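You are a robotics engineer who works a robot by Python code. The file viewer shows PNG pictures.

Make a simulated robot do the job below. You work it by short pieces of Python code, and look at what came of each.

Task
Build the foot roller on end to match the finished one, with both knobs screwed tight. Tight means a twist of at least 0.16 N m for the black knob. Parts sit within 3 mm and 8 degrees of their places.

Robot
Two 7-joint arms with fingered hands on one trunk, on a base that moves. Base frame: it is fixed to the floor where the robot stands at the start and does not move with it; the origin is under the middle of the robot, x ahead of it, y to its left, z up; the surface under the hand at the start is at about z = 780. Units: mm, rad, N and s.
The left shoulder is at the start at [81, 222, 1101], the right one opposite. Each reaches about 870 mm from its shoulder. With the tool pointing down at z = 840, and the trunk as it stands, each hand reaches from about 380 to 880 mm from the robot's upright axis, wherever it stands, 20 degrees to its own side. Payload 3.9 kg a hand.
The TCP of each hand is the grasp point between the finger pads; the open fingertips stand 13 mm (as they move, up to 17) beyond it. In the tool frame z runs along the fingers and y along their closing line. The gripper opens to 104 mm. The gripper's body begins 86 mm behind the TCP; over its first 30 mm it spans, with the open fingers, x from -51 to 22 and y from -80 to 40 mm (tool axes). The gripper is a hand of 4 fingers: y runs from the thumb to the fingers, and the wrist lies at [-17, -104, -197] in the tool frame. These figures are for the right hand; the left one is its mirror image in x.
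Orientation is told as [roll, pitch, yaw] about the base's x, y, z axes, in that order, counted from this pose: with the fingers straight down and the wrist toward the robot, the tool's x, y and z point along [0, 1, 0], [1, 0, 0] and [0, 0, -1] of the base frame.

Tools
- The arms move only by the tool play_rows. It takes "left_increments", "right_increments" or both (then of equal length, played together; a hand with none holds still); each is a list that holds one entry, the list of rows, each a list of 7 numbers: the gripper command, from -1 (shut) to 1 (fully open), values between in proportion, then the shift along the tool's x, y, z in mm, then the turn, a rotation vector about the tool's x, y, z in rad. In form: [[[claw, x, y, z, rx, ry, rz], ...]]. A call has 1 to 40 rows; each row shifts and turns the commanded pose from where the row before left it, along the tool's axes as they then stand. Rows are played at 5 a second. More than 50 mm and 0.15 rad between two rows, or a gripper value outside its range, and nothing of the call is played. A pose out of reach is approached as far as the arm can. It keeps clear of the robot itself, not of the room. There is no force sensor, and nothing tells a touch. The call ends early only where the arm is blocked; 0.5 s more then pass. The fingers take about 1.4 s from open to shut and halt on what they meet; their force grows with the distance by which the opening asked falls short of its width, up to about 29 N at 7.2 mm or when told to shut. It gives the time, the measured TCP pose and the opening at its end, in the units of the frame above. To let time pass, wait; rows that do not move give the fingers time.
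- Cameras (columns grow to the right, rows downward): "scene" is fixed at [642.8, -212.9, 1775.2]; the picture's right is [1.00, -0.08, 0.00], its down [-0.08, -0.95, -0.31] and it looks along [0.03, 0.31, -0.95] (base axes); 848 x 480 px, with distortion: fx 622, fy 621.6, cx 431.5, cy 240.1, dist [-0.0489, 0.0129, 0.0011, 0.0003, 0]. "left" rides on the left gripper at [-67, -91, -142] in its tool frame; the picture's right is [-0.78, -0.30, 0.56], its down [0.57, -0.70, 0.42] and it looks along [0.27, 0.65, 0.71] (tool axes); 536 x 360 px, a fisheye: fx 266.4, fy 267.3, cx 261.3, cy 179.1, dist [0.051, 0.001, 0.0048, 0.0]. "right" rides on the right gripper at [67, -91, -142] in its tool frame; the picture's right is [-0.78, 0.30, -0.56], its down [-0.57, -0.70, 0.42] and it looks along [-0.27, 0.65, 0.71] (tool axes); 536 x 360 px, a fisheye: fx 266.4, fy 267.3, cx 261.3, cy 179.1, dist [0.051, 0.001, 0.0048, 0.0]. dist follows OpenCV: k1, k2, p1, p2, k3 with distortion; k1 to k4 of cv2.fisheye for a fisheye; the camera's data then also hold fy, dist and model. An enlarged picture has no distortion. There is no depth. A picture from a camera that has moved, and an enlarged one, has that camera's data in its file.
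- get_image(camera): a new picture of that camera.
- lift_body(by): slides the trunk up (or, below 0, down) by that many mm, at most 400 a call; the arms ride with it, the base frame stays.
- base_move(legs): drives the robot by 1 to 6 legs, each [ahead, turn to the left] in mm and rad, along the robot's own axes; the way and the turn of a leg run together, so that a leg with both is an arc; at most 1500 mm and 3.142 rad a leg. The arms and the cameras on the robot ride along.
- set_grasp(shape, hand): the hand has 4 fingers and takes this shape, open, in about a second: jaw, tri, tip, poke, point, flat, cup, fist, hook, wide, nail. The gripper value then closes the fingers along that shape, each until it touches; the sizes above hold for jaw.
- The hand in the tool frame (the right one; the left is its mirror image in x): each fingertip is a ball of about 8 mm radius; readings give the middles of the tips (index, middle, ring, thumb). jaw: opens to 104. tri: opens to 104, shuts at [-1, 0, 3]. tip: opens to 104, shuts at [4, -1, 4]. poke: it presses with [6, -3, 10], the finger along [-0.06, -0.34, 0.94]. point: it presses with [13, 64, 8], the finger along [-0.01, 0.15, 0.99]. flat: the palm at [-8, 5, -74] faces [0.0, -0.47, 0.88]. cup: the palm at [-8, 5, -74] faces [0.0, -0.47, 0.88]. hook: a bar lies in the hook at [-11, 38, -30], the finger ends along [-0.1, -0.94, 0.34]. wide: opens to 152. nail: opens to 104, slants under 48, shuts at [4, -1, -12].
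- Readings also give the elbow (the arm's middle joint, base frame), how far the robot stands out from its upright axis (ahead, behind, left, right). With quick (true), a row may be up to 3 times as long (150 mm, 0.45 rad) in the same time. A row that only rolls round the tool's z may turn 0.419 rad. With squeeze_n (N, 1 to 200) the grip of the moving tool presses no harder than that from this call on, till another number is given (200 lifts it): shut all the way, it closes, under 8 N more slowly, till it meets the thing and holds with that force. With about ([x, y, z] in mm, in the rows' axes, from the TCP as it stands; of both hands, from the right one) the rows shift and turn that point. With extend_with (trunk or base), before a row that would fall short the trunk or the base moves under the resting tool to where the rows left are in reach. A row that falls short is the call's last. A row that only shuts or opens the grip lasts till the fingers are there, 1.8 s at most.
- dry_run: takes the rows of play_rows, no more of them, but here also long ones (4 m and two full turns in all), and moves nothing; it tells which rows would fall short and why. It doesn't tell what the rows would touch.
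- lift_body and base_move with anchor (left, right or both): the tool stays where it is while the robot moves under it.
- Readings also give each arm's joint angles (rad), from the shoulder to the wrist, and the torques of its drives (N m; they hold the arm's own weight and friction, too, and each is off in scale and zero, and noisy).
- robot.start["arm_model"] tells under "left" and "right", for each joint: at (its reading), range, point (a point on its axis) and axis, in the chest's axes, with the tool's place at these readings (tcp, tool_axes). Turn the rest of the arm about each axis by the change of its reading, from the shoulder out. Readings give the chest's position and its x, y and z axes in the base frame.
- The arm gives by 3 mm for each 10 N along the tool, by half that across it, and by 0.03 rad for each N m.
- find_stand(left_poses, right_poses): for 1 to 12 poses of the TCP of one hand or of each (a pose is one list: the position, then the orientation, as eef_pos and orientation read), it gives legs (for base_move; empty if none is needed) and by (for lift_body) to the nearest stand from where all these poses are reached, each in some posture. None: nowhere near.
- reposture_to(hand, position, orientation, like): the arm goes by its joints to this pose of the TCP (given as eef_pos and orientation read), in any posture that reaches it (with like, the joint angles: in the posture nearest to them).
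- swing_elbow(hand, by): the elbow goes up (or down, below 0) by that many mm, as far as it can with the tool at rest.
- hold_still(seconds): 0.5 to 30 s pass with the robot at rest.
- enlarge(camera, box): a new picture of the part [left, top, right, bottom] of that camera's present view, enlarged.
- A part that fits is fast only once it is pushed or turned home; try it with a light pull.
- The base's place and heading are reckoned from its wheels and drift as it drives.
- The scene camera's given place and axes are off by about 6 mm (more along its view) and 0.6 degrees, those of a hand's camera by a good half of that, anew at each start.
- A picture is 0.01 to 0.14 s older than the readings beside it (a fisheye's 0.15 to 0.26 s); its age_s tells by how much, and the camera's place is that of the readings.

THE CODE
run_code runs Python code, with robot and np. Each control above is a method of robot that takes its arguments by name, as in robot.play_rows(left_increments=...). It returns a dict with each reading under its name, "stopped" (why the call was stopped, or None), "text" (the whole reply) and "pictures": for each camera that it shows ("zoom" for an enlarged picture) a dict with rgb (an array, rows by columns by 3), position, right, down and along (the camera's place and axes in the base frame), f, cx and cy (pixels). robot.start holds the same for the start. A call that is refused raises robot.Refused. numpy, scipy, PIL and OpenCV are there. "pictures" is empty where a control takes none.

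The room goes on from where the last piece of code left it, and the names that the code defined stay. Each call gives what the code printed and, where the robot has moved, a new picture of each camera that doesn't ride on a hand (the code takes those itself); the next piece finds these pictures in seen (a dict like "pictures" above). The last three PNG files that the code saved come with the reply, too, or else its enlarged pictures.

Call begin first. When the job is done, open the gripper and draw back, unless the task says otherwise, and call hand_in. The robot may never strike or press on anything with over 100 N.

Request:
begin()

```text
The code runs in /workdir/runs/start0.
time_s: 0.0
left_eef_pos: [526.5, 247.0, 1024.1]
left_orientation: [0.002, -0.001, -0.001]
left_gripper_width: 103.9
left_shape: jaw
left_fingertips: [[-12.0, 59.3, 3.2], [11.3, 60.0, 3.6], [35.3, 60.2, 0.2], [0.1, -59.7, 0.8]]
left_joint angles: [0.593, 0.712, -0.059, 2.262, 0.723, -2.009, 0.653]
left_joint torques: [11.97, 9.59, 4.7, 1.84, -0.77, 0.67, -0.01]
left_elbow: [255.7, 389.7, 939.0]
right_eef_pos: [555.6, -240.0, 1120.3]
right_orientation: [-0.001, 0.001, 0.0]
right_gripper_width: 103.1
right_shape: jaw
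right_fingertips: [[12.6, 59.6, 2.7], [-10.8, 59.7, 3.6], [-35.3, 58.7, 0.3], [0.1, -60.1, 1.5]]
right_joint angles: [0.956, 1.066, -0.234, 2.063, 1.126, -1.887, 0.819]
right_joint torques: [11.21, 4.34, 4.79, 0.96, -0.82, 0.4, 0.05]
right_elbow: [276.9, -436.7, 1067.5]
trunk travel left (down, up): [-550.0, 390.0]
robot x, y, heading: [1.7, 0.6, 0.003]
stands out: [634.0, 235.0, 467.0, 517.0]
chest position: [-0.2, 0.7, 1096.6]
chest axes: [[1.0, 0.0, -0.0002], [0.0, 1.0, 0.0], [0.0002, 0.0, 1.0]]
at 0 s; pictures: scene
```

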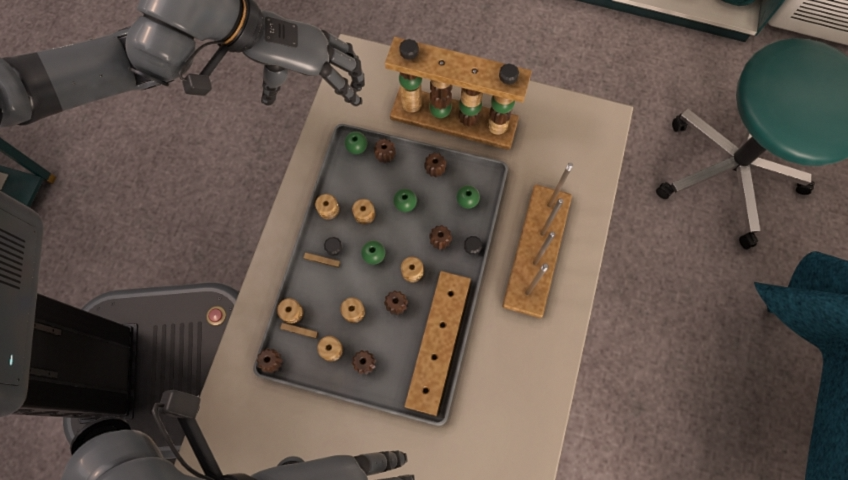

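```python
import numpy as np, cv2
from PIL import Image
print(robot.start.keys())
print(robot.start['arm_model'])
def save(p,name): Image.fromarray(p['rgb']).save(name)
for i,b in enumerate([[375,25,545,160],[480,150,600,330],[245,115,515,430]]):
    r=robot.enlarge(camera='scene',box=b); p=r['pictures']['zoom']; save(p,f'z{i}.png'); print({k:v for k,v in p.items() if k!='rgb'},p['rgb'].shape)
print({k:v for k,v in robot.start['pictures']['scene'].items() if k!='rgb'})
```

```text
dict_keys(['stopped', 'text', 'time_s', 'left_eef_pos', 'left_orientation', 'left_gripper_width', 'left_shape', 'left_fingertips', 'left_joint angles', 'left_joint torques', 'left_elbow', 'right_eef_pos', 'right_orientation', 'right_gripper_width', 'right_shape', 'right_fingertips', 'right_joint angles', 'right_joint torques', 'right_elbow', 'trunk travel left (down, up)', 'robot x, y, heading', 'stands out', 'chest position', 'chest axes', 'pictures', 'arm_model'])
{'left': {'at': [0.59376, 0.71175, -0.05952, 2.26264, 0.72204, -2.008, 0.65206], 'range': [[-1.15192, 2.96706], [-0.40143, 2.56563], [-2.56563, 2.56563], [0.03491, 2.51327], [-2.86234, 2.86234], [-2.00713, 2.00713], [-3.00197, 3.00197]], 'point': [[69.8, 153.5, 0.1], [81.3, 222.0, 3.4], [125.8, 274.7, -49.2], [254.6, 391.2, -157.3], [317.3, 341.1, -77.6], [421.3, 262.6, 123.7], [454.4, 262.6, 79.8]], 'axis': [[0.0001, -0.9553, -0.2955], [0.8288, -0.1653, 0.5346], [-0.5128, -0.6068, 0.6073], [0.1744, -0.7663, -0.6184], [-0.3201, 0.5498, -0.7715], [-0.4846, -0.7948, -0.3653], [-0.6019, -0.0001, 0.7986]], 'slides': [False, False, False, False, False, False, False], 'tcp': [525.8, 245.9, -72.9], 'tool_axes': [[0.0, 1.0, 0.0001], [1.0, 0.0, 0.0001], [0.0001, 0.0001, -1.0]]}, 'right': {'at': [0.95696, 1.0664, -0.233, 2.06211, 1.12574, -1.88722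, 0.81838], 'range': [[-1.15192, 2.96706], [-0.40143, 2.56563], [-2.56563, 2.56563], [0.03491, 2.51327], [-2.86234, 2.86234], [-2.00713, 2.00713], [-3.00197, 3.00197]], 'point': [[69.8, -153.5, 0.1], [86.6, -220.5, 8.4], [137.7, -288.6, -8.2], [277.5, -436.6, -28.4], [338.8, -376.4, 45.0], [451.6, -257.7, 220.3], [484.7, -257.7, 176.3]], 'axis': [[-0.0001, -0.9553, 0.2955], [-0.5759, -0.2416, -0.781], [0.5889, -0.7852, -0.1914], [-0.4187, -0.499, 0.7588], [0.3316, 0.6938, 0.6393], [0.5829, -0.6835, 0.4394], [0.6018, -0.0003, -0.7986]], 'slides': [False, False, False, False, False, False, False], 'tcp': [556.0, -240.9, 23.7], 'tool_axes': [[0.0003, 1.0, -0.0001], [1.0, -0.0003, 0.0], [0.0, -0.0001, -1.0]]}}
{'position': array([ 642.8, -212.9, 1775.2]), 'right': array([ 0.9966, -0.0829,  0.    ]), 'down': array([-0.0789, -0.9483, -0.3075]), 'along': array([ 0.0255,  0.3064, -0.9515]), 'f': 2191.5, 'cx': 322.6, 'cy': 764.6, 'age_s': 0.1} (482, 848, 3)
{'position': array([ 642.8, -212.9, 1775.2]), 'right': array([ 0.9966, -0.0829,  0.    ]), 'down': array([-0.0789, -0.9483, -0.3075]), 'along': array([ 0.0255,  0.3064, -0.9515]), 'f': 1657.0, 'cx': 133.8, 'cy': 241.3, 'age_s': 0.1} (482, 848, 3)
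{'position': array([ 642.8, -212.9, 1775.2]), 'right': array([ 0.9966, -0.0829,  0.    ]), 'down': array([-0.0789, -0.9483, -0.3075]), 'along': array([ 0.0255,  0.3064, -0.9515]), 'f': 943.8, 'cx': 503.0, 'cy': 191.3, 'age_s': 0.1} (482, 848, 3)
{'position': array([ 642.8, -212.9, 1775.2]), 'right': array([ 0.9966, -0.0829,  0.    ]), 'down': array([-0.0789, -0.9483, -0.3075]), 'along': array([ 0.0255,  0.3064, -0.9515]), 'f': 622.0, 'cx': 431.5, 'cy': 240.1, 'fy': 621.6, 'dist': array([-0.0489,  0.0129,  0.0011,  0.0003,  0.    ]), 'model': 'radial', 'age_s': 0.1}
at 0 s; pictures: z0.png, z1.png, z2.png
```

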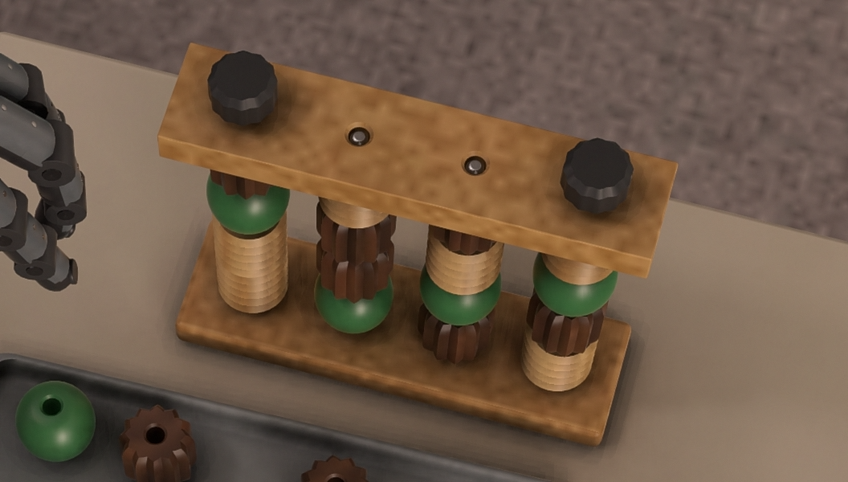

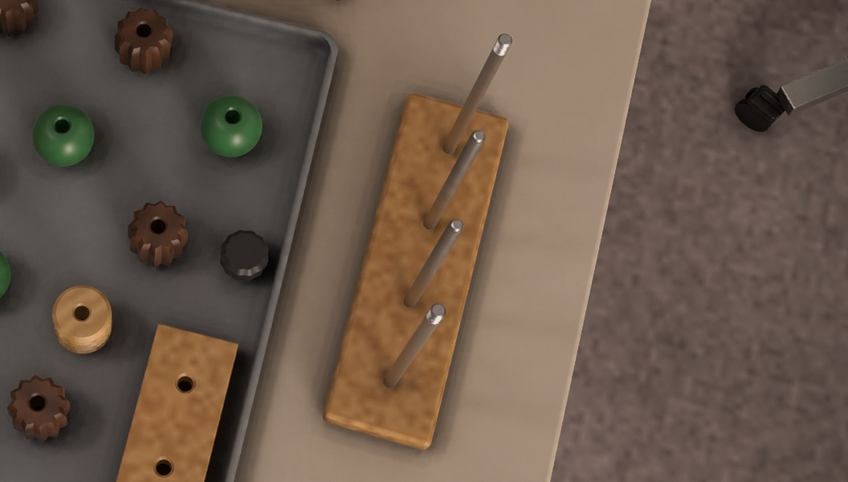

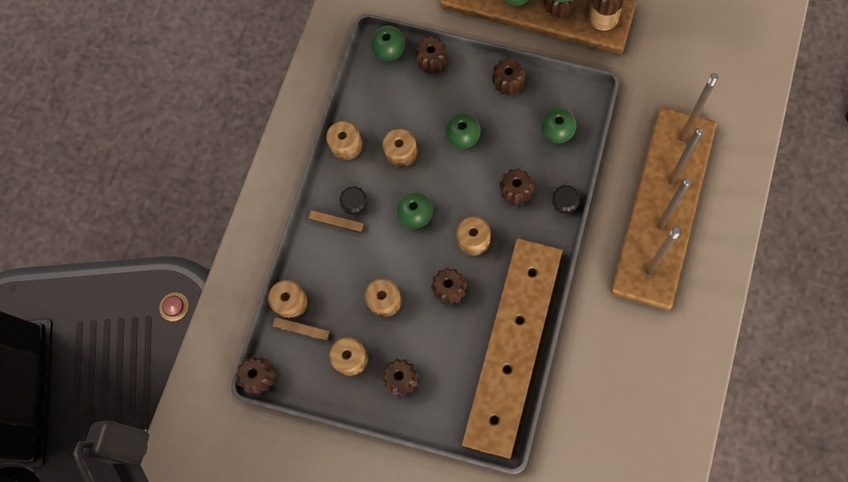

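```python
for i,b in enumerate([[385,60,525,140],[260,225,400,345],[390,220,530,330]]):
    r=robot.enlarge(camera='scene',box=b); p=r['pictures']['zoom']; save(p,f'z{i}.png')
```

```text
at 0 s; pictures: z0.png, z1.png, z2.png
```

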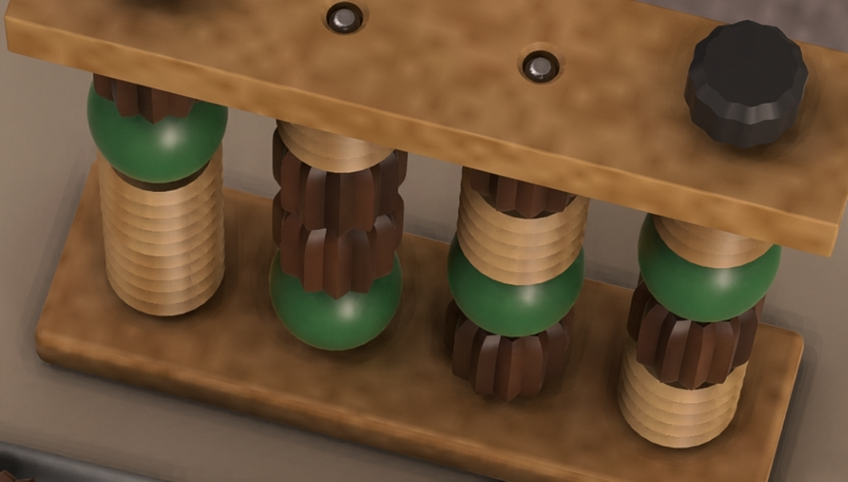

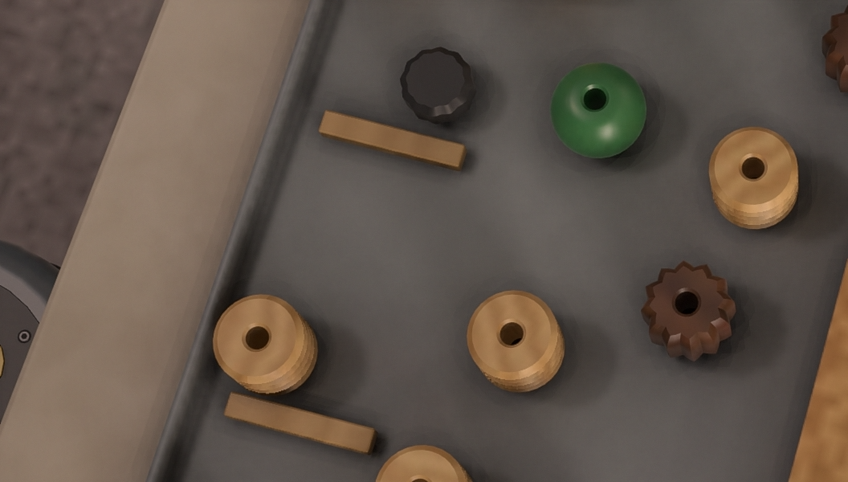

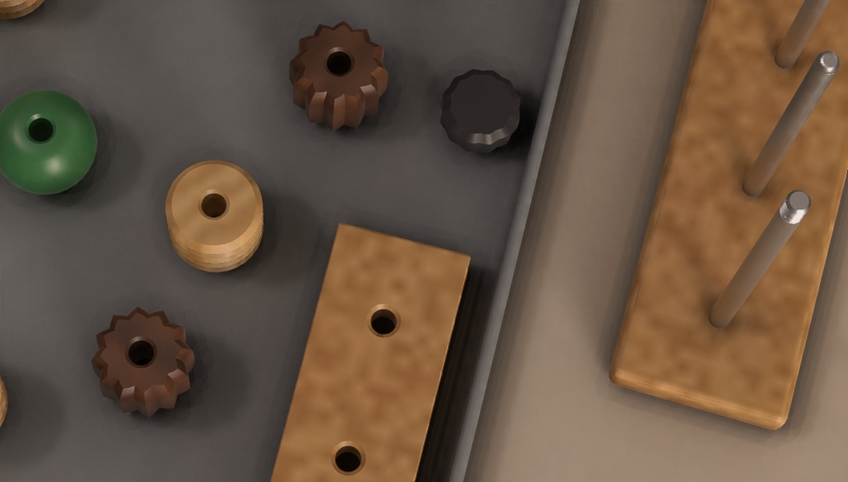

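```python
for c in ['left','right']:
    r=robot.get_image(camera=c); p=r['pictures'][c]; save(p,f'{c}.png'); print({k:v for k,v in p.items() if k!='rgb'})
import os; print(os.getcwd())
print([m for m in dir(robot) if not m.startswith('_')])
```

```text
{'position': array([ 436.2,  178.9, 1165.7]), 'right': array([-0.2974, -0.7758, -0.5566]), 'down': array([-0.7015,  0.5729, -0.4237]), 'along': array([ 0.6476,  0.2644, -0.7147]), 'f': 266.4, 'cx': 261.3, 'cy': 179.1, 'fy': 267.3, 'dist': array([0.051 , 0.001 , 0.0048, 0.    ]), 'model': 'fisheye', 'age_s': 0.187}
{'position': array([ 466.7, -173.8, 1262.9]), 'right': array([ 0.2951, -0.776 ,  0.5576]), 'down': array([-0.7017, -0.572 , -0.4247]), 'along': array([ 0.6485, -0.2659, -0.7133]), 'f': 266.4, 'cx': 261.3, 'cy': 179.1, 'fy': 267.3, 'dist': array([0.051 , 0.001 , 0.0048, 0.    ]), 'model': 'fisheye', 'age_s': 0.216}
/workdir/runs/start0
['Refused', 'start']
at 0 s; pictures: left.png, right.png
```

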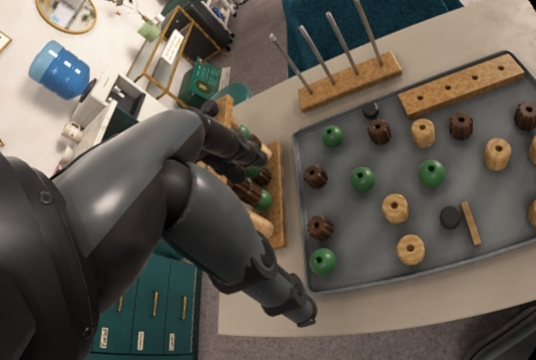

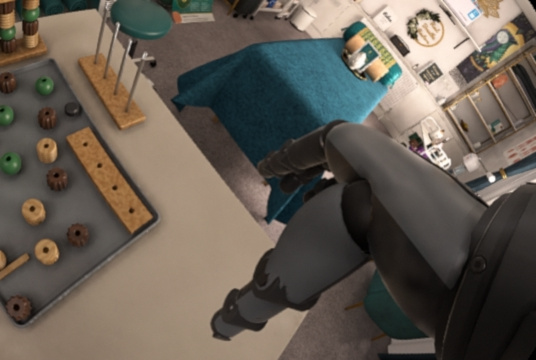

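```python
from scipy.spatial.transform import Rotation as Rot
from scipy.optimize import least_squares
import pickle, copy
np.set_printoptions(precision=2,suppress=True,linewidth=150)
R0=np.array([[0,1,0],[1,0,0],[0,0,-1.]]).T
def o2R(o): return Rot.from_euler('xyz',o).as_matrix()@R0
def R2o(R): return Rot.from_matrix(R@R0.T).as_euler('xyz')
def camR(p):
    M=np.array([p['right'],p['down'],p['along']],float).T
    U,_,Vt=np.linalg.svd(M); return U@Vt
def Kmat(p): return np.array([[p['f'],0,p['cx']],[0,p.get('fy',p['f']),p['cy']],[0,0,1.]])
def nrm(p,uv):
    uv=np.array(uv,float).reshape(-1,1,2)
    m=p.get('model')
    if m=='fisheye': n=cv2.fisheye.undistortPoints(uv,Kmat(p),np.array(p['dist'],float))
    elif m=='radial': n=cv2.undistortPoints(uv,Kmat(p),np.array(p['dist'],float))
    else: n=cv2.undistortPoints(uv,Kmat(p),None)
    return n.reshape(-1,2)
def ray(p,uv):
    n=nrm(p,uv)[0]; d=camR(p)@np.array([n[0],n[1],1.]); return np.array(p['position'],float),d/np.linalg.norm(d)
def onz(p,uv,z):
    o,d=ray(p,uv); return o+d*(z-o[2])/d[2]
def proj(p,X):
    X=np.array(X,float).reshape(-1,3); c=(X-p['position'])@camR(p)
    m=p.get('model')
    if m=='fisheye': uv,_=cv2.fisheye.projectPoints(c.reshape(-1,1,3),np.zeros(3),np.zeros(3),Kmat(p),np.array(p['dist'],float))
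    else: uv,_=cv2.projectPoints(c.reshape(-1,1,3),np.zeros(3),np.zeros(3),Kmat(p),np.array(p['dist'],float) if m=='radial' else None)
    return uv.reshape(-1,2)
def tri(obs):
    A=np.zeros((3,3));b=np.zeros(3)
    rs=[ray(p,uv) for p,uv in obs]
    for o,d in rs:
        M=np.eye(3)-np.outer(d,d);A+=M;b+=M@o
    X=np.linalg.solve(A,b)
    return X,np.array([np.linalg.norm(np.cross(X-o,d)) for o,d in rs])
S0=robot.start['pictures']['scene']
L0=robot.get_image(camera='left')['pictures']['left']; Rr0=robot.get_image(camera='right')['pictures']['right']
for n,s,l,r in [('rod1',(569.5,166),(273,37),None),('rod4',(545,268),(356,0),None),('g1',(356,139),(322,262),None),('light',(412,265),(423,130),(46,147)),('hole1',(451,293.5),(418,102),(86,145)),('hole4',(426,391),(501,68),(133,213)),('lightA',(352,307),(498,149),(33,208))]:
    obs=[(S0,s),(L0,l)]+([(Rr0,r)] if r else [])
    print(n,*tri(obs))
for n,uv in dict(base1=(551,204),base4=(529,293),tray1=(337,125),tray2=(508,163),tray3=(445,424),tray4=(256,373),tab1=(340,35),tab2=(633,107),tab3=(555,479),tab4=(180,460)).items(): print(n,onz(S0,uv,790))
```

```text
rod1 [869.19 139.45 961.67] [4.5 4.5]
rod4 [815.36  -2.81 953.  ] [2.01 2.01]
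g1 [554.76 271.08 840.04] [4.81 4.81]
light [634.73  48.78 823.19] [5.85 1.63 5.43]
hole1 [695.59   6.01 798.96] [4.18 3.08 4.85]
hole4 [ 642.21 -143.77  804.74] [3.66 4.52 5.49]
lightA [539.72  -9.59 825.57] [5.13 3.36 4.92]
base1 [876.97 151.88 790.  ]
base4 [819.31   1.37 790.  ]
tray1 [519.69 332.67 790.  ]
tray2 [813.3  233.74 790.  ]
tray3 [ 665.25 -191.02  790.  ]
tray4 [377.25 -90.74 790.  ]
tab1 [531.49 522.49 790.  ]
tab2 [1052.11  325.92  790.  ]
tab3 [ 821.63 -284.03  790.  ]
tab4 [ 261.38 -212.08  790.  ]
at 0 s; pictures: none, as the robot has not moved
```

```python
r=robot.enlarge(camera='scene',box=[0,240,424,480]); save(r['pictures']['zoom'],'z0.png')
r=robot.enlarge(camera='left',box=[268,180,536,360]); save(r['pictures']['zoom'],'z1.png')
r=robot.enlarge(camera='right',box=[0,0,268,180]); save(r['pictures']['zoom'],'z2.png')
print(onz(S0,(238,293),300),onz(S0,(238,293),200))
```

```text
[200.98 166.31 300.  ] [171.03 192.01 200.  ]
at 0 s; pictures: z0.png, z1.png, z2.png
```

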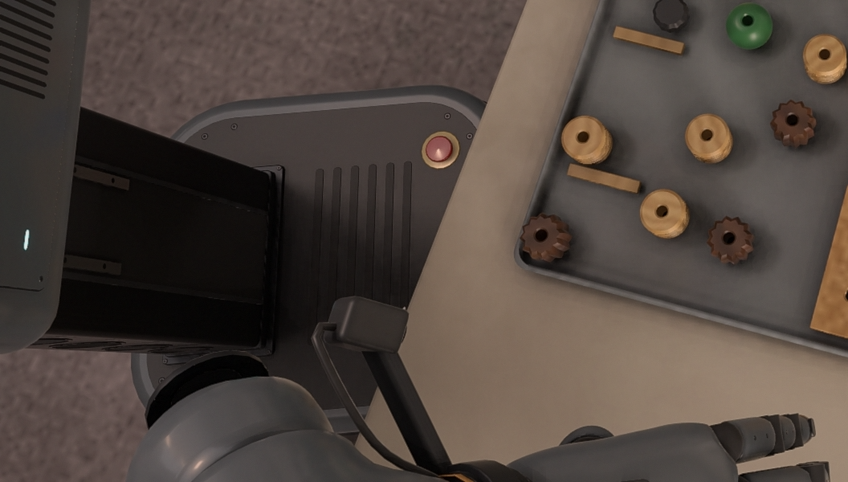

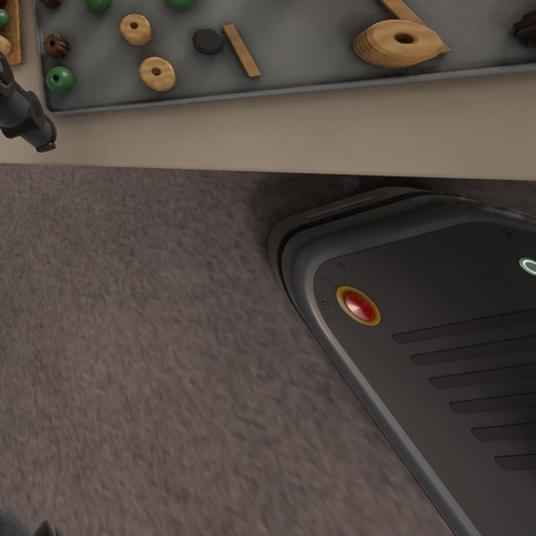

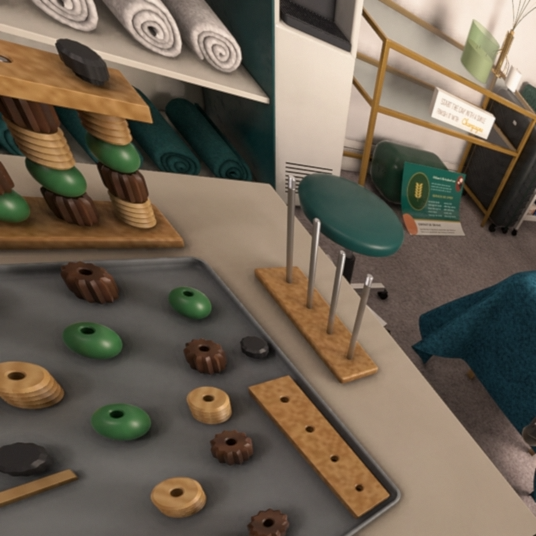

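```python
ST={}
def upd(r):
    for k,v in r.items():
        if k not in('pictures','text'): ST[k]=v
    return r
upd(robot.start)
def pose(h): return np.array(ST[h+'_eef_pos'],float),o2R(ST[h+'_orientation'])
def Rz(a): return Rot.from_euler('z',a).as_matrix()
def Rdown(yaw): return Rz(yaw)@R0
def mkrows(p0,Ra,p1,Rb,g,step=45,rstep=0.14,nmin=1):
    rv=Rot.from_matrix(Ra.T@Rb).as_rotvec()
    n=max(nmin,int(np.ceil(np.linalg.norm(p1-p0)/step)),int(np.ceil(np.linalg.norm(rv)/rstep)))
    rows=[];R=Ra.copy();dR=Rot.from_rotvec(rv/n).as_matrix()
    for i in range(n):
        d=R.T@((p1-p0)/n); rows.append([float(g)]+[float(x) for x in d]+[float(x) for x in rv/n]); R=R@dR
    return rows
for h in ['left','right']:
  for P in [(870,145,990),(815,0,990),(815,0,880),(390,-70,810)]:
    p,R=pose(h)
    rows=mkrows(p,R,np.array(P,float),Rdown(-0.35),1)
    r=robot.dry_run(**{h+'_increments':[rows]}); print(h,P,r['text'][:600]); print()
r=robot.find_stand(left_poses=[[870,145,1000,0,0,-0.35],[815,0,1000,0,0,-0.35],[815,0,870,0,0,-0.35],[870,145,870,0,0,-0.35],[540,290,800,0,0,-0.35]]); print(r['text'])
```

```text
left (870, 145, 990) left hand would fall short: row 8 (row 8: the arm is stretched; short by 47.0 mm and 0.052 rad; no clear posture reaches the last pose from here; it does with the base 100.0 mm ahead and 0.0 to the left; with extend_with the robot looks for a place from which the rows are in reach)
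left fingertips at the last pose, as now bent (base frame): [[921.0, 113.0, 987.0], [930.0, 134.0, 986.0], [938.0, 157.0, 990.0], [813.0, 165.0, 989.0]]

left (815, 0, 990) left hand would fall short: row 9 (row 9: the arm is stretched; short by 16.0 mm and 0.017 rad; no clear posture reaches the last pose from here; it does with the base 100.0 mm ahead and 0.0 to the left; it does with the tool turned by [0.227, -0.471, 0.0] rad about the base axes; with extend_with the robot looks for a place from which the rows are in reach)
left fingertips at the last pose, as now bent (base frame): [[866.0, -32.0, 987.0], [875.0, -11.0, 986.0], [883.0, 12.0, 990.0], [758.0, 20.0, 989.0]]

left (815, 0, 880) left hand would fall short: row 10 (row 10: the arm is stretched; short by 14.0 mm and 0.017 rad; no clear posture reaches the last pose from here; it does with the base 100.0 mm ahead and 0.0 to the left; it does with the tool turned by [0.227, -0.471, 0.0] rad about the base axes; with extend_with the robot looks for a place from which the rows are in reach)
left fingertips at the last pose, as now bent (base frame): [[866.0, -32.0, 877.0], [875.0, -11.0, 876.0], [883.0, 11.0, 880.0], [758.0, 20.0, 879.0]]

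left (390, -70, 810) every row is in reach
left fingertips at the last pose, as now bent (base frame): [[441.0, -103.0, 808.0], [450.0, -82.0, 807.0], [458.0, -59.0, 811.0], [333.0, -51.0, 810.0]]

right (870, 145, 990) right hand would fall short: row 9, 10, 11, 12 (row 9: the arm is stretched; short by 25.0 mm and 0.017 rad; no clear posture reaches the last pose from here; it does with the base 300.0 mm ahead and 0.0 to the left and the trunk moved by -150.0; with extend_with the robot looks for a place from which the rows are in reach)
right fingertips at the last pose, as now bent (base frame): [[930.0, 135.0, 988.0], [924.0, 113.0, 987.0], [914.0, 91.0, 991.0], [815.0, 165.0, 990.0]]

right (815, 0, 990) right hand would fall short: row 9 (row 9: the arm is stretched; short by 29.0 mm and 0.035 rad; no clear posture reaches the last pose from here; it does with the base 100.0 mm ahead and 0.0 to the left; it does with the tool turned by [0.227, -0.471, 0.0] rad about the base axes; with extend_with the robot looks for a place from which the rows are in reach)
right fingertips at the last pose, as now bent (base frame): [[875.0, -10.0, 988.0], [869.0, -32.0, 987.0], [859.0, -54.0, 991.0], [760.0, 20.0, 990.0]]

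right (815, 0, 880) right hand would fall short: row 10 (row 10: the arm is stretched; short by 28.0 mm and 0.017 rad; no clear posture reaches the last pose from here; it does with the base 100.0 mm ahead and 0.0 to the left; it does with the tool turned by [0.227, -0.471, 0.0] rad about the base axes; with extend_with the robot looks for a place from which the rows are in reach)
right fingertips at the last pose, as now bent (base frame): [[876.0, -10.0, 878.0], [869.0, -32.0, 877.0], [859.0, -54.0, 881.0], [760.0, 20.0, 880.0]]

right (390, -70, 810) right hand would fall short: row 6, 7 (row 6: joint 4, 6 at its end (1 is at the shoulder); short by 22.0 mm and 0.017 rad; another posture of the arm reaches the last pose; with extend_with the robot looks for a place from which the rows are in reach)
right fingertips at the last pose, as now bent (base frame): [[450.0, -79.0, 807.0], [443.0, -101.0, 806.0], [434.0, -124.0, 810.0], [335.0, -50.0, 809.0]]

legs: [[0.0, 1.107], [167.7, 0.0], [0.0, -1.63]]
by: 0.0
at 0 s; pictures: scene
```

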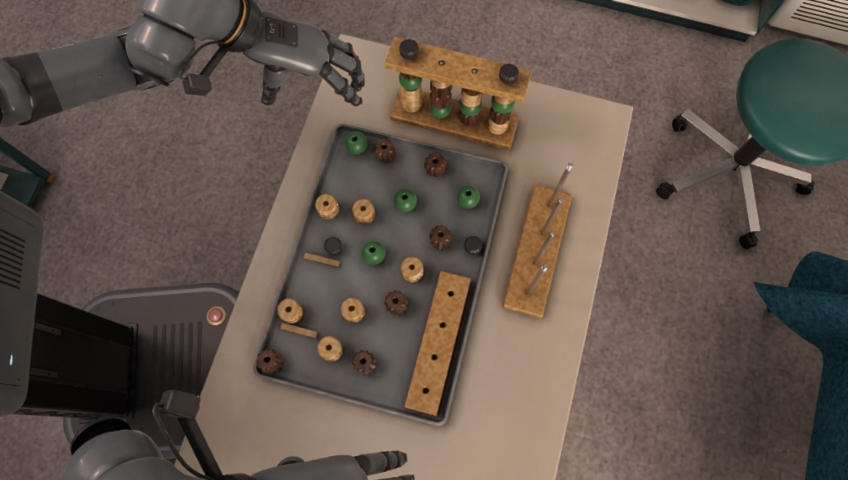

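```python
CMD={h:pose(h) for h in ['left','right']}
GR={'left':1.0,'right':1.0}
def play(h,rows,**kw):
    r=upd(robot.play_rows(**{h+'_increments':[rows]},**kw))
    if r['stopped']: print('STOPPED',r['stopped'])
    return r
def snap(c,name=None):
    r=upd(robot.get_image(camera=c)); p=r['pictures'][c]
    if name: save(p,name)
    return p
def zoom(c,box,name=None):
    r=upd(robot.enlarge(camera=c,box=[int(round(x)) for x in box])); p=r['pictures']['zoom']
    if name: save(p,name)
    return p
p,R=pose('left')
rows=mkrows(p,R,np.array([340,480,980.]),Rdown(0),1,step=35)
print(robot.dry_run(left_increments=[rows])['text'])
r=play('left',rows); print(r['text'])
snap('left','left.png')
```

```text
every row is in reach
left fingertips at the last pose, as now bent (base frame): [[398.0, 467.0, 977.0], [399.0, 490.0, 976.0], [399.0, 514.0, 980.0], [279.0, 479.0, 979.0]]
time_s: 2.5
left_eef_pos: [339.4, 478.6, 980.0]
left_orientation: [0.002, -0.001, -0.001]
left_gripper_width: 103.9
left_shape: jaw
left_fingertips: [[-12.0, 59.3, 3.2], [11.3, 60.0, 3.6], [35.3, 60.2, 0.2], [0.1, -59.7, 0.8]]
left_joint angles: [-0.412, 0.829, 0.995, 2.429, 1.309, -1.714, 0.126]
left_joint torques: [2.17, 14.45, 5.04, 1.77, -0.73, 0.72, 0.05]
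left_elbow: [-20.3, 448.4, 937.7]
right_eef_pos: [555.8, -240.2, 1120.1]
right_orientation: [-0.001, 0.002, 0.0]
right_gripper_width: 103.1
right_shape: jaw
right_fingertips: [[12.6, 59.6, 2.7], [-10.8, 59.7, 3.6], [-35.3, 58.7, 0.3], [0.1, -60.1, 1.5]]
right_joint angles: [0.956, 1.066, -0.234, 2.061, 1.126, -1.887, 0.819]
right_joint torques: [11.4, 5.46, 4.87, 0.58, -0.79, 0.37, 0.06]
right_elbow: [276.3, -436.5, 1070.9]
left joints allow a turn about the tool's z of: [2.443, -0.175]
trunk travel left (down, up): [-550.0, 390.0]
robot x, y, heading: [1.7, 0.6, 0.003]
stands out: [634.0, 235.0, 534.0, 517.0]
chest position: [-0.0, 0.5, 1096.6]
chest axes: [[1.0, 0.0, -0.0004], [0.0, 1.0, 0.0002], [0.0004, -0.0002, 1.0]]
at 2 s; pictures: scene, left.png
```

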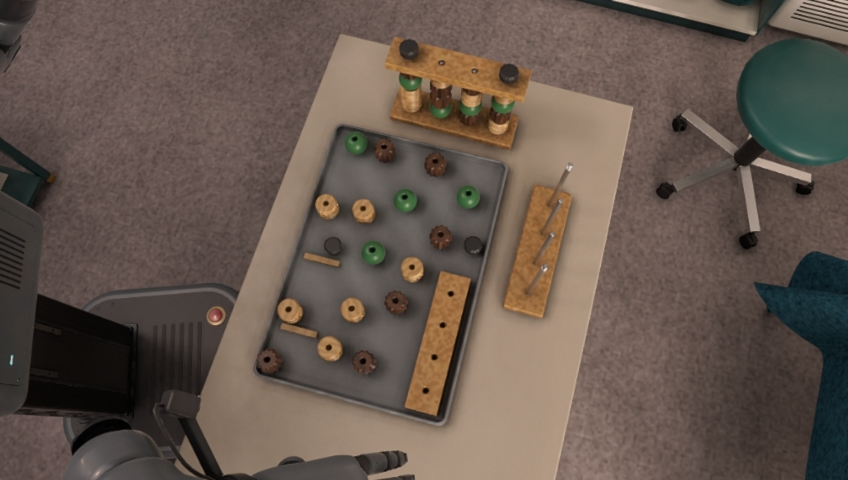

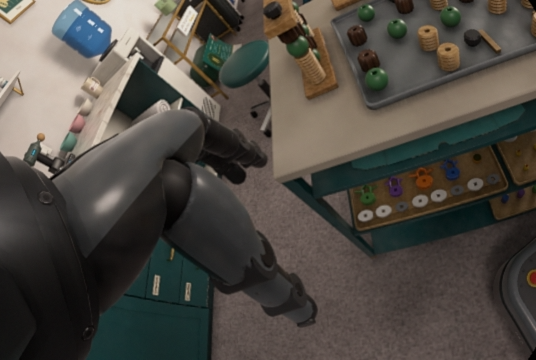

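```python
L1=snap('left')
for n,uv in dict(cab1=(213,290),cab2=(210,355),leg=(372,255),shelfbot=(520,222),).items(): print(n,onz(L1,uv,0))
print('corner',onz(L1,(273,178),780),onz(L1,(535,90),780))
print('base',onz(L1,(502,280),150),onz(L1,(535,240),150))
print('cart',onz(S0,(50,180),0),onz(S0,(25,205),0))
for uv in [(130,290),(215,285),(238,295),(70,425),(165,445),(80,310)]: print(uv,onz(S0,uv,200))
zoom('left',[330,100,536,330],'z0.png')
```

```text
cab1 [ 808.22 1356.18    0.  ]
cab2 [ 470.3  1488.14    0.  ]
leg [555.55 508.2    0.  ]
shelfbot [313.1 -56.7   0. ]
corner [545.04 518.53 780.  ] [383.88 104.7  780.  ]
base [194.44 171.62 150.  ] [227.18   3.68 150.  ]
cart [-492.92  658.23    0.  ] [-563.63  579.6     0.  ]
(130, 290) [-114.76  223.22  200.  ]
(215, 285) [110.22 218.45 200.  ]
(238, 295) [171.09 186.67 200.  ]
(70, 425) [-245.07 -109.55  200.  ]
(165, 445) [  -5.03 -174.    200.  ]
(80, 310) [-244.18  180.01  200.  ]
at 2 s; pictures: z0.png
```

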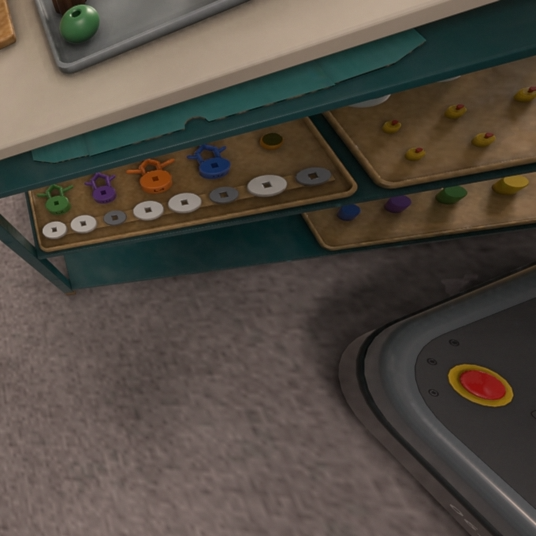

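```python
def go(h,P=None,R=None,g=None,step=40,rstep=0.14,dry=False,**kw):
    p,Ra=pose(h)
    if g is not None and not dry: GR[h]=g
    rows=mkrows(p,Ra,p if P is None else np.array(P,float),Ra if R is None else R,GR[h],step,rstep)
    if dry: 
        t=robot.dry_run(**{h+'_increments':[rows]})['text']; return t.split('\n')[0]
    for i in range(0,len(rows),40):
        r=play(h,rows[i:i+40],**kw)
        if r['stopped']: break
    return r
r=go('left',[500,250,1100],Rdown(0)); print(ST['left_eef_pos'],ST['left_elbow'])
r=upd(robot.base_move(legs=[[-60,0],[0,1.0],[255,0],[0,-1.361]])); print(r['text'])
```

```text
[500.3, 252.2, 1100.1] [169.9, 491.3, 1151.7]
time_s: 13.4
left_eef_pos: [639.1, 281.3, 1101.1]
left_orientation: [-0.006, 0.006, -0.345]
left_gripper_width: 103.9
left_shape: jaw
left_fingertips: [[-12.0, 59.3, 3.2], [11.3, 60.0, 3.6], [35.3, 60.2, 0.2], [0.1, -59.7, 0.8]]
left_joint angles: [0.857, 1.6, -0.284, 2.295, 1.487, -1.517, 0.969]
left_joint torques: [8.98, 11.16, 7.54, -3.21, -1.16, 0.55, -0.03]
left_elbow: [409.6, 623.2, 1153.3]
right_eef_pos: [522.6, -198.6, 1120.7]
right_orientation: [0.0, 0.0, -0.353]
right_gripper_width: 103.6
right_shape: jaw
right_fingertips: [[12.6, 59.6, 2.7], [-10.8, 59.7, 3.6], [-34.9, 60.0, 0.3], [0.1, -60.1, 1.5]]
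right_joint angles: [0.956, 1.065, -0.234, 2.063, 1.124, -1.887, 0.82]
right_joint torques: [11.66, 4.12, 4.74, 0.78, -0.8, 0.42, 0.07]
right_elbow: [191.8, -289.0, 1067.5]
trunk travel left (down, up): [-551.0, 389.0]
robot x, y, heading: [82.4, 217.2, -0.35]
stands out: [634.0, 235.0, 562.0, 516.0]
chest position: [82.4, 217.6, 1098.3]
chest axes: [[0.9391, -0.3437, -0.0003], [0.3437, 0.9391, -0.0003], [0.0004, 0.0002, 1.0]]
at 13 s; pictures: scene
```

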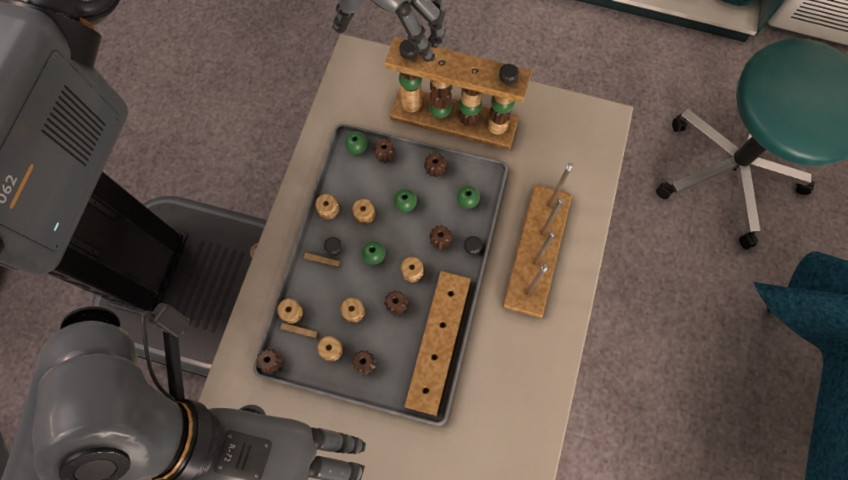

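```python
r=upd(robot.base_move(legs=[[42,0]])); print(r['stopped'],ST['robot x, y, heading'])
YAW=-0.36
for h in ['left','right']:
  for P in [(875,148,1000),(817,0,1000),(817,0,860),(875,148,860),(395,-65,810),(550,300,810),(640,-150,810)]:
    print(h,P,go(h,P,Rdown(YAW),dry=True)[:230])
```

```text
None [123.3, 202.7, -0.356]
left (875, 148, 1000) every row is in reach
left (817, 0, 1000) every row is in reach
left (817, 0, 860) every row is in reach
left (875, 148, 860) every row is in reach
left (395, -65, 810) left hand would fall short: row 5, 6, 7, 8 (row 5: joint 4, 6 at its end (1 is at the shoulder); short by 38.0 mm and 0.0 rad; another posture of the arm reaches the last pose; with extend_with the robot looks for a place from whi
left (550, 300, 810) left hand would fall short: row 3, 4, 5, 6, 7, 8 (row 3: joint 4 at its end (1 is at the shoulder); short by 5.0 mm and 0.0 rad; another posture of the arm reaches the last pose; with extend_with the robot looks for a place from w
left (640, -150, 810) every row is in reach
right (875, 148, 1000) right hand would fall short: row 13 (row 13: the arm is stretched; short by 38.0 mm and 0.0 rad; no clear posture reaches the last pose from here; it does with the base 100.0 mm ahead and 0.0 to the left and the trunk moved by 150
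right (817, 0, 1000) every row is in reach
right (817, 0, 860) every row is in reach
right (875, 148, 860) right hand would fall short: row 14 (row 14: the arm is stretched; short by 38.0 mm and 0.0 rad; no clear posture reaches the last pose from here; it does with the base 100.0 mm ahead and 0.0 to the left; it does with the tool tur
right (395, -65, 810) right hand would fall short: row 5, 6, 7, 8, 9, 10 (row 5: joint 4, 6 at its end (1 is at the shoulder); short by 26.0 mm and 0.0 rad; another posture of the arm reaches the last pose; with extend_with the robot looks for a place 
right (550, 300, 810) every row is in reach
right (640, -150, 810) every row is in reach
at 15 s; pictures: scene
```

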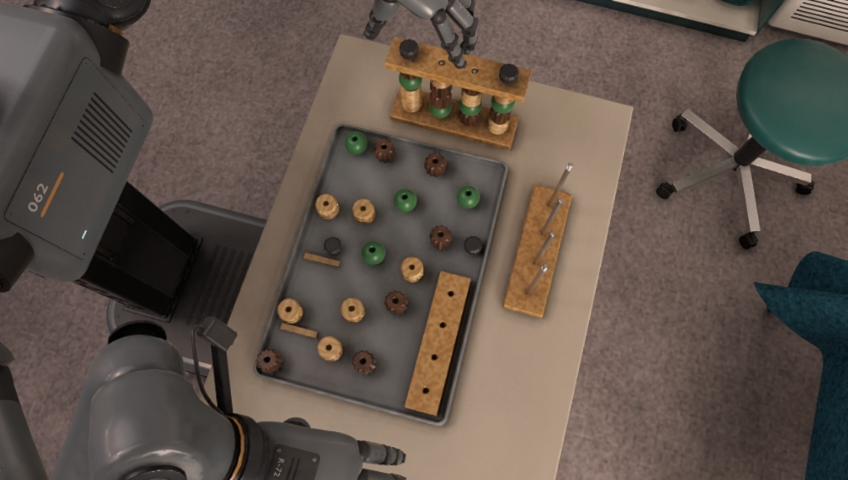

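```python
import time
PARTS=dict(g1=(356,139),g2=(405,197),g3=(468,193),g4=(372,249.5),d1=(384,147),d2=(435,161),d3=(440,234),d4=(396,300),d5=(363,360),d6=(268,360),
 l1=(325,203),l2=(362,208),l3=(411,266),l4=(352,308),l5=(288,309),l6=(328,347),h1=(451,293.5),h2=(443,325),h3=(434,357),h4=(426,391))
def zoomat(c,full,X,half):
    uv=proj(full,X)[0]; H,W=full['rgb'].shape[:2]
    hx,hy=(half*848/480,half) if c=='scene' else (half,half)
    l=min(max(uv[0]-hx,0),W-2*hx); t=min(max(uv[1]-hy,0),H-2*hy)
    return zoom(c,[l,t,l+2*hx,t+2*hy])
def crop(p,uv,rad,out=200):
    s=out/(2*rad); M=np.array([[s,0,out/2-0.5-s*uv[0]],[0,s,out/2-0.5-s*uv[1]]])
    return cv2.warpAffine(p['rgb'],M,(out,out),flags=cv2.INTER_CUBIC),M
def mark(img,M,uv,col=(255,0,0),r=4):
    q=M@np.array([uv[0],uv[1],1.]); x,y=int(round(q[0])),int(round(q[1]))
    cv2.line(img,(x-r,y),(x+r,y),col,1); cv2.line(img,(x,y-r),(x,y+r),col,1)
def sheet(ims,name,cols=5):
    h,w=ims[0].shape[:2]; rows=(len(ims)+cols-1)//cols
    S=np.zeros((rows*h,min(cols,len(ims))*w,3),np.uint8)
    for i,im in enumerate(ims): S[i//cols*h:i//cols*h+h,i%cols*w:i%cols*w+w]=im
    Image.fromarray(S).save(name)
def label(im,t): cv2.putText(im,t,(3,14),cv2.FONT_HERSHEY_SIMPLEX,0.5,(255,255,0),1,cv2.LINE_AA)
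S1=snap('scene'); ZS={}; ims=[]; t0=time.time()
for n,uv in PARTS.items():
    X=onz(S1,uv,810); p=zoomat('scene',S1,X,40); ZS[n]=p
    im,M=crop(p,proj(p,X)[0],90); label(im,n); ims.append(im)
print(time.time()-t0,p['f'])
sheet(ims,'s.png')
```

```text
39.036780834198 3697.1
at 15 s; pictures: s.png
```

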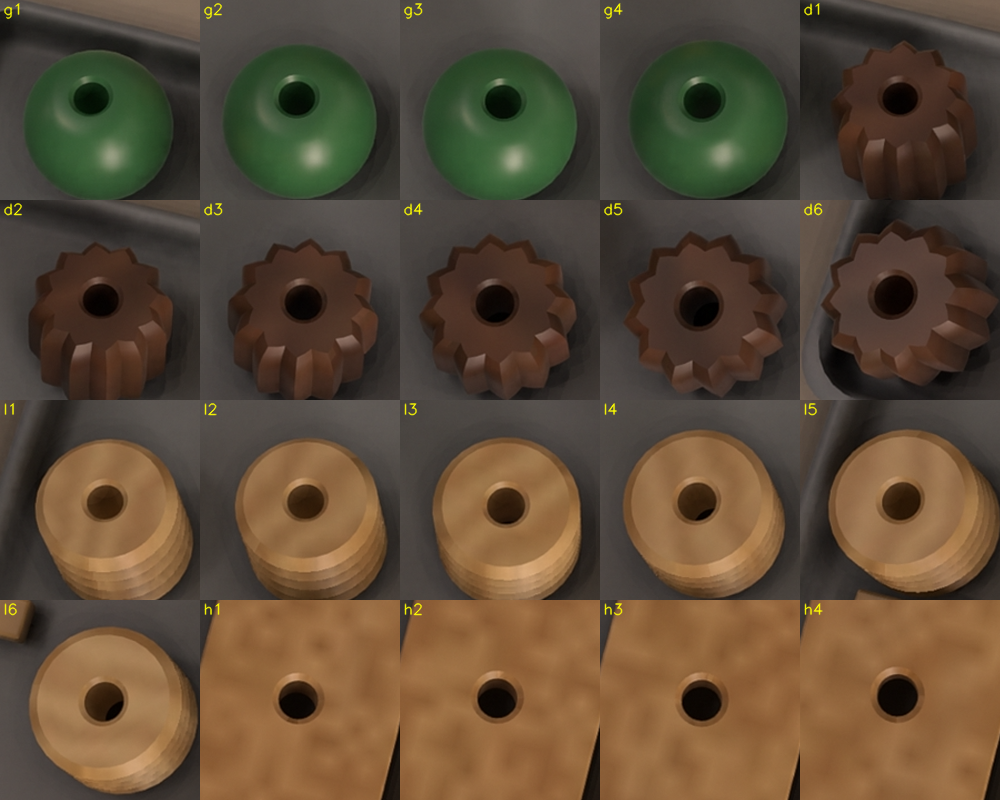

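```python
from scipy import ndimage as ndi
def rect(p,X,half=12,res=0.1,A=None):
    # top view about X; columns = A[:,0], rows = A[:,1]
    if A is None: A=np.array([[1,0,0],[0,-1,0]],float).T
    n=int(2*half/res)+1; g=(np.arange(n)-(n-1)/2)*res
    gx,gy=np.meshgrid(g,g)
    P=np.array(X,float)+gx.reshape(-1,1)*A[:,0]+gy.reshape(-1,1)*A[:,1]
    if p.get('model') is None:
        c=(P-p['position'])@camR(p); uv=np.c_[c[:,0]/c[:,2]*p['f']+p['cx'],c[:,1]/c[:,2]*p.get('fy',p['f'])+p['cy']]
    else: uv=proj(p,P)
    uv=uv.reshape(n,n,2).astype(np.float32)
    return cv2.remap(p['rgb'],uv[...,0],uv[...,1],cv2.INTER_CUBIC),A
def findcirc(p,X,rad=(4.2,5.0),search=5,res=0.1,sign=1,A=None,dr=0.35,angs=None):
    half=search+rad[1]+2.5
    im,A=rect(p,X,half,res,A); n=im.shape[0]; c0=(n-1)/2
    G=ndi.gaussian_filter(np.log(im.astype(float).mean(2)+8),1.5)
    th=np.linspace(0,2*np.pi,48,endpoint=False) if angs is None else angs
    cs,sn=np.cos(th),np.sin(th)
    def score(cx,cy,r):
        cx=np.asarray(cx)[...,None];cy=np.asarray(cy)[...,None]
        a=ndi.map_coordinates(G,[c0+(cy+(r+dr)*sn)/res,c0+(cx+(r+dr)*cs)/res],order=1)
        b=ndi.map_coordinates(G,[c0+(cy+(r-dr)*sn)/res,c0+(cx+(r-dr)*cs)/res],order=1)
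        d=sign*(a-b); return (np.sign(d)*np.sqrt(np.abs(d))).mean(-1)
    g=np.arange(-search,search+.01,0.25); gx,gy=np.meshgrid(g,g); best=(-9,)
    for r in np.arange(rad[0],rad[1]+.01,0.2):
        s=score(gx,gy,r); i=np.unravel_index(s.argmax(),s.shape)
        if s[i]>best[0]: best=(s[i],gx[i],gy[i],r)
    g=np.arange(-.35,.351,0.05); gx,gy=np.meshgrid(best[1]+g,best[2]+g)
    for r in best[3]+np.arange(-.2,.21,0.05):
        s=score(gx,gy,r); i=np.unravel_index(s.argmax(),s.shape)
        if s[i]>best[0]: best=(s[i],gx[i],gy[i],r)
    s,cx,cy,r=best
    Y=np.array(X,float)+cx*A[:,0]+cy*A[:,1]
    vis=im.copy()
    for t in np.linspace(0,2*np.pi,24,endpoint=False): cv2.circle(vis,(int(round(c0+(cx+r*np.cos(t))/res)),int(round(c0+(cy+r*np.sin(t))/res))),1,(0,255,255),-1)
    return Y,r,s,cv2.resize(vis,(200,200),interpolation=cv2.INTER_AREA)
OBS=[]  # (cam, meta, name, uv)
def meta(p): return {k:v for k,v in p.items() if k!='rgb'}
ims=[];X0={}
for n,uv in PARTS.items():
    X=onz(S1,uv,810); Y,r,s,v=findcirc(ZS[n],X); label(v,n); ims.append(v); X0[n]=Y
    OBS.append(('scene',meta(ZS[n]),n,proj(ZS[n],Y)[0])); print(n,Y,round(r,2),round(s,2))
sheet(ims,'s.png')
ims=[]
for n,uv in dict(r1=(569.5,166),r2=(560.5,201),r3=(552,234.5),r4=(545,268)).items():
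    X=onz(S1,uv,950); p=zoomat('scene',S1,X,40); ZS[n]=p; X0[n]=X
    im,_=rect(p,X,10,0.07); label(im,n); ims.append(im); print(n,X)
sheet(ims,'s2.png',4)
```

```text
g1 [551.77 292.26 810.  ] 4.6 0.95
g2 [630.1  177.48 810.  ] 4.55 1.0
g3 [737.12 174.83 810.  ] 4.55 1.01
g4 [571.66  89.7  810.  ] 4.55 0.91
d1 [601.42 272.68 810.  ] 4.55 1.04
d2 [686.54 238.53 810.  ] 4.55 1.01
d3 [684.19 106.48 810.  ] 4.55 0.98
d4 [603.17   2.47 810.  ] 4.55 1.02
d5 [547.33 -88.   810.  ] 4.55 1.01
d6 [399.84 -73.58 810.  ] 4.55 0.98
l1 [498.53 176.74 810.  ] 4.6 0.84
l2 [559.73 162.75 810.  ] 4.6 0.85
l3 [633.55  55.38 810.  ] 4.6 0.96
l4 [533.68  -4.22 810.  ] 4.55 0.97
l5 [433.69   2.46 810.  ] 4.6 0.93
l6 [495.44 -62.71 810.  ] 4.55 1.04
h1 [691.71   6.6  810.  ] 4.65 1.1
h2 [674.4  -42.14 810.  ] 4.65 1.11
h3 [657.25 -91.08 810.  ] 4.65 1.11
h4 [ 639.96 -139.92  810.  ] 4.6 1.14
r1 [874.39 149.24 950.  ]
r2 [853.15  96.08 950.  ]
r3 [833.8  47.1 950. ]
r4 [817.24  -0.32 950.  ]
at 15 s; pictures: s.png, s2.png
```

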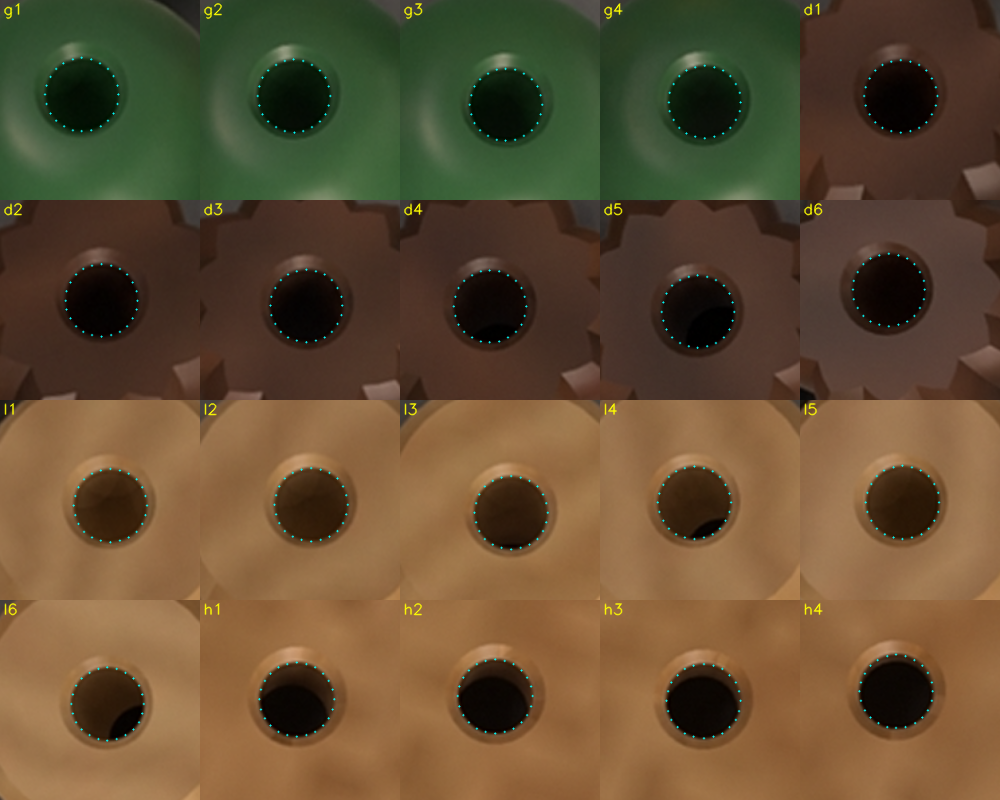

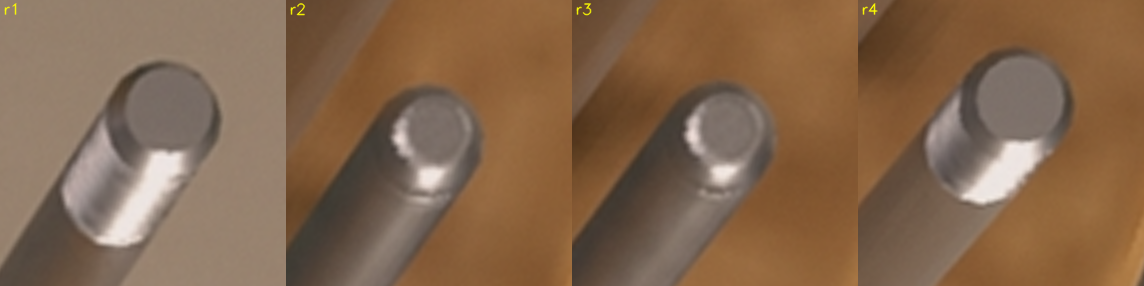

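```python
for n,(dx,dy) in dict(r1=(1.8,2.4),r2=(.45,.9),r3=(.9,1.0),r4=(1.4,3.0)).items():
    Y=X0[n]+[dx,dy,0]; X0[n]=Y; OBS.append(('scene',meta(ZS[n]),n,proj(ZS[n],Y)[0]))
r=upd(robot.lift_body(by=140)); 
r=upd(robot.set_grasp(shape='tri',hand='left')); print(r['text'])
for h in ['left']:
  for P in [(875,148,1000),(817,0,1000),(817,0,860),(875,148,860),(400,-73,810),(550,300,810),(434,2,810),(498,176,810),(640,-150,810)]:
    print(h,P,go(h,P,Rdown(YAW),dry=True)[:230])
```

```text
time_s: 18.1
left_eef_pos: [677.7, 265.0, 1241.0]
left_orientation: [-0.006, 0.005, -0.344]
left_gripper_width: 104.0
left_shape: tri
left_fingertips: [[-12.0, 59.3, 3.2], [11.3, 60.0, 3.6], [29.7, -7.7, -50.0], [0.1, -59.7, 0.8]]
left_joint angles: [0.852, 1.595, -0.281, 2.295, 1.484, -1.518, 0.97]
left_joint torques: [9.67, 10.53, 7.39, -3.33, -1.17, 0.49, -0.01]
left_elbow: [449.9, 608.8, 1295.5]
right_eef_pos: [562.3, -214.3, 1261.0]
right_orientation: [0.0, -0.002, -0.353]
right_gripper_width: 103.6
right_shape: jaw
right_fingertips: [[12.6, 59.6, 2.7], [-10.8, 59.7, 3.6], [-34.9, 60.0, 0.3], [0.1, -60.1, 1.5]]
right_joint angles: [0.949, 1.059, -0.229, 2.066, 1.119, -1.888, 0.817]
right_joint torques: [11.48, 4.79, 4.78, 0.73, -0.79, 0.35, 0.11]
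right_elbow: [232.6, -301.4, 1203.6]
trunk travel left (down, up): [-691.0, 249.0]
robot x, y, heading: [123.3, 202.7, -0.356]
stands out: [634.0, 235.0, 562.0, 516.0]
chest position: [121.6, 202.6, 1239.0]
chest axes: [[0.9394, -0.3429, -0.0001], [0.3429, 0.9394, 0.0], [0.0001, 0.0, 1.0]]
left (875, 148, 1000) every row is in reach
left (817, 0, 1000) every row is in reach
left (817, 0, 860) every row is in reach
left (875, 148, 860) every row is in reach
left (400, -73, 810) left hand would fall short: row 5 (row 5: joint 4, 6 at its end (1 is at the shoulder); short by 19.0 mm and 0.0 rad; another posture of the arm reaches the last pose; with extend_with the robot looks for a place from which the ro
left (550, 300, 810) left hand would fall short: row 4 (row 4: joint 4, 6 at its end (1 is at the shoulder); short by 9.0 mm and 0.0 rad; another posture of the arm reaches the last pose; with extend_with the robot looks for a place from which the row
left (434, 2, 810) left hand would fall short: row 5, 6 (row 5: joint 4, 6 at its end (1 is at the shoulder); short by 38.0 mm and 0.0 rad; another posture of the arm reaches the last pose; with extend_with the robot looks for a place from which the
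left (498, 176, 810) left hand would fall short: row 4, 5, 6, 7 (row 4: joint 4, 6 at its end (1 is at the shoulder); short by 30.0 mm and 0.0 rad; another posture of the arm reaches the last pose; with extend_with the robot looks for a place from whi
left (640, -150, 810) every row is in reach
at 18 s; pictures: scene
```

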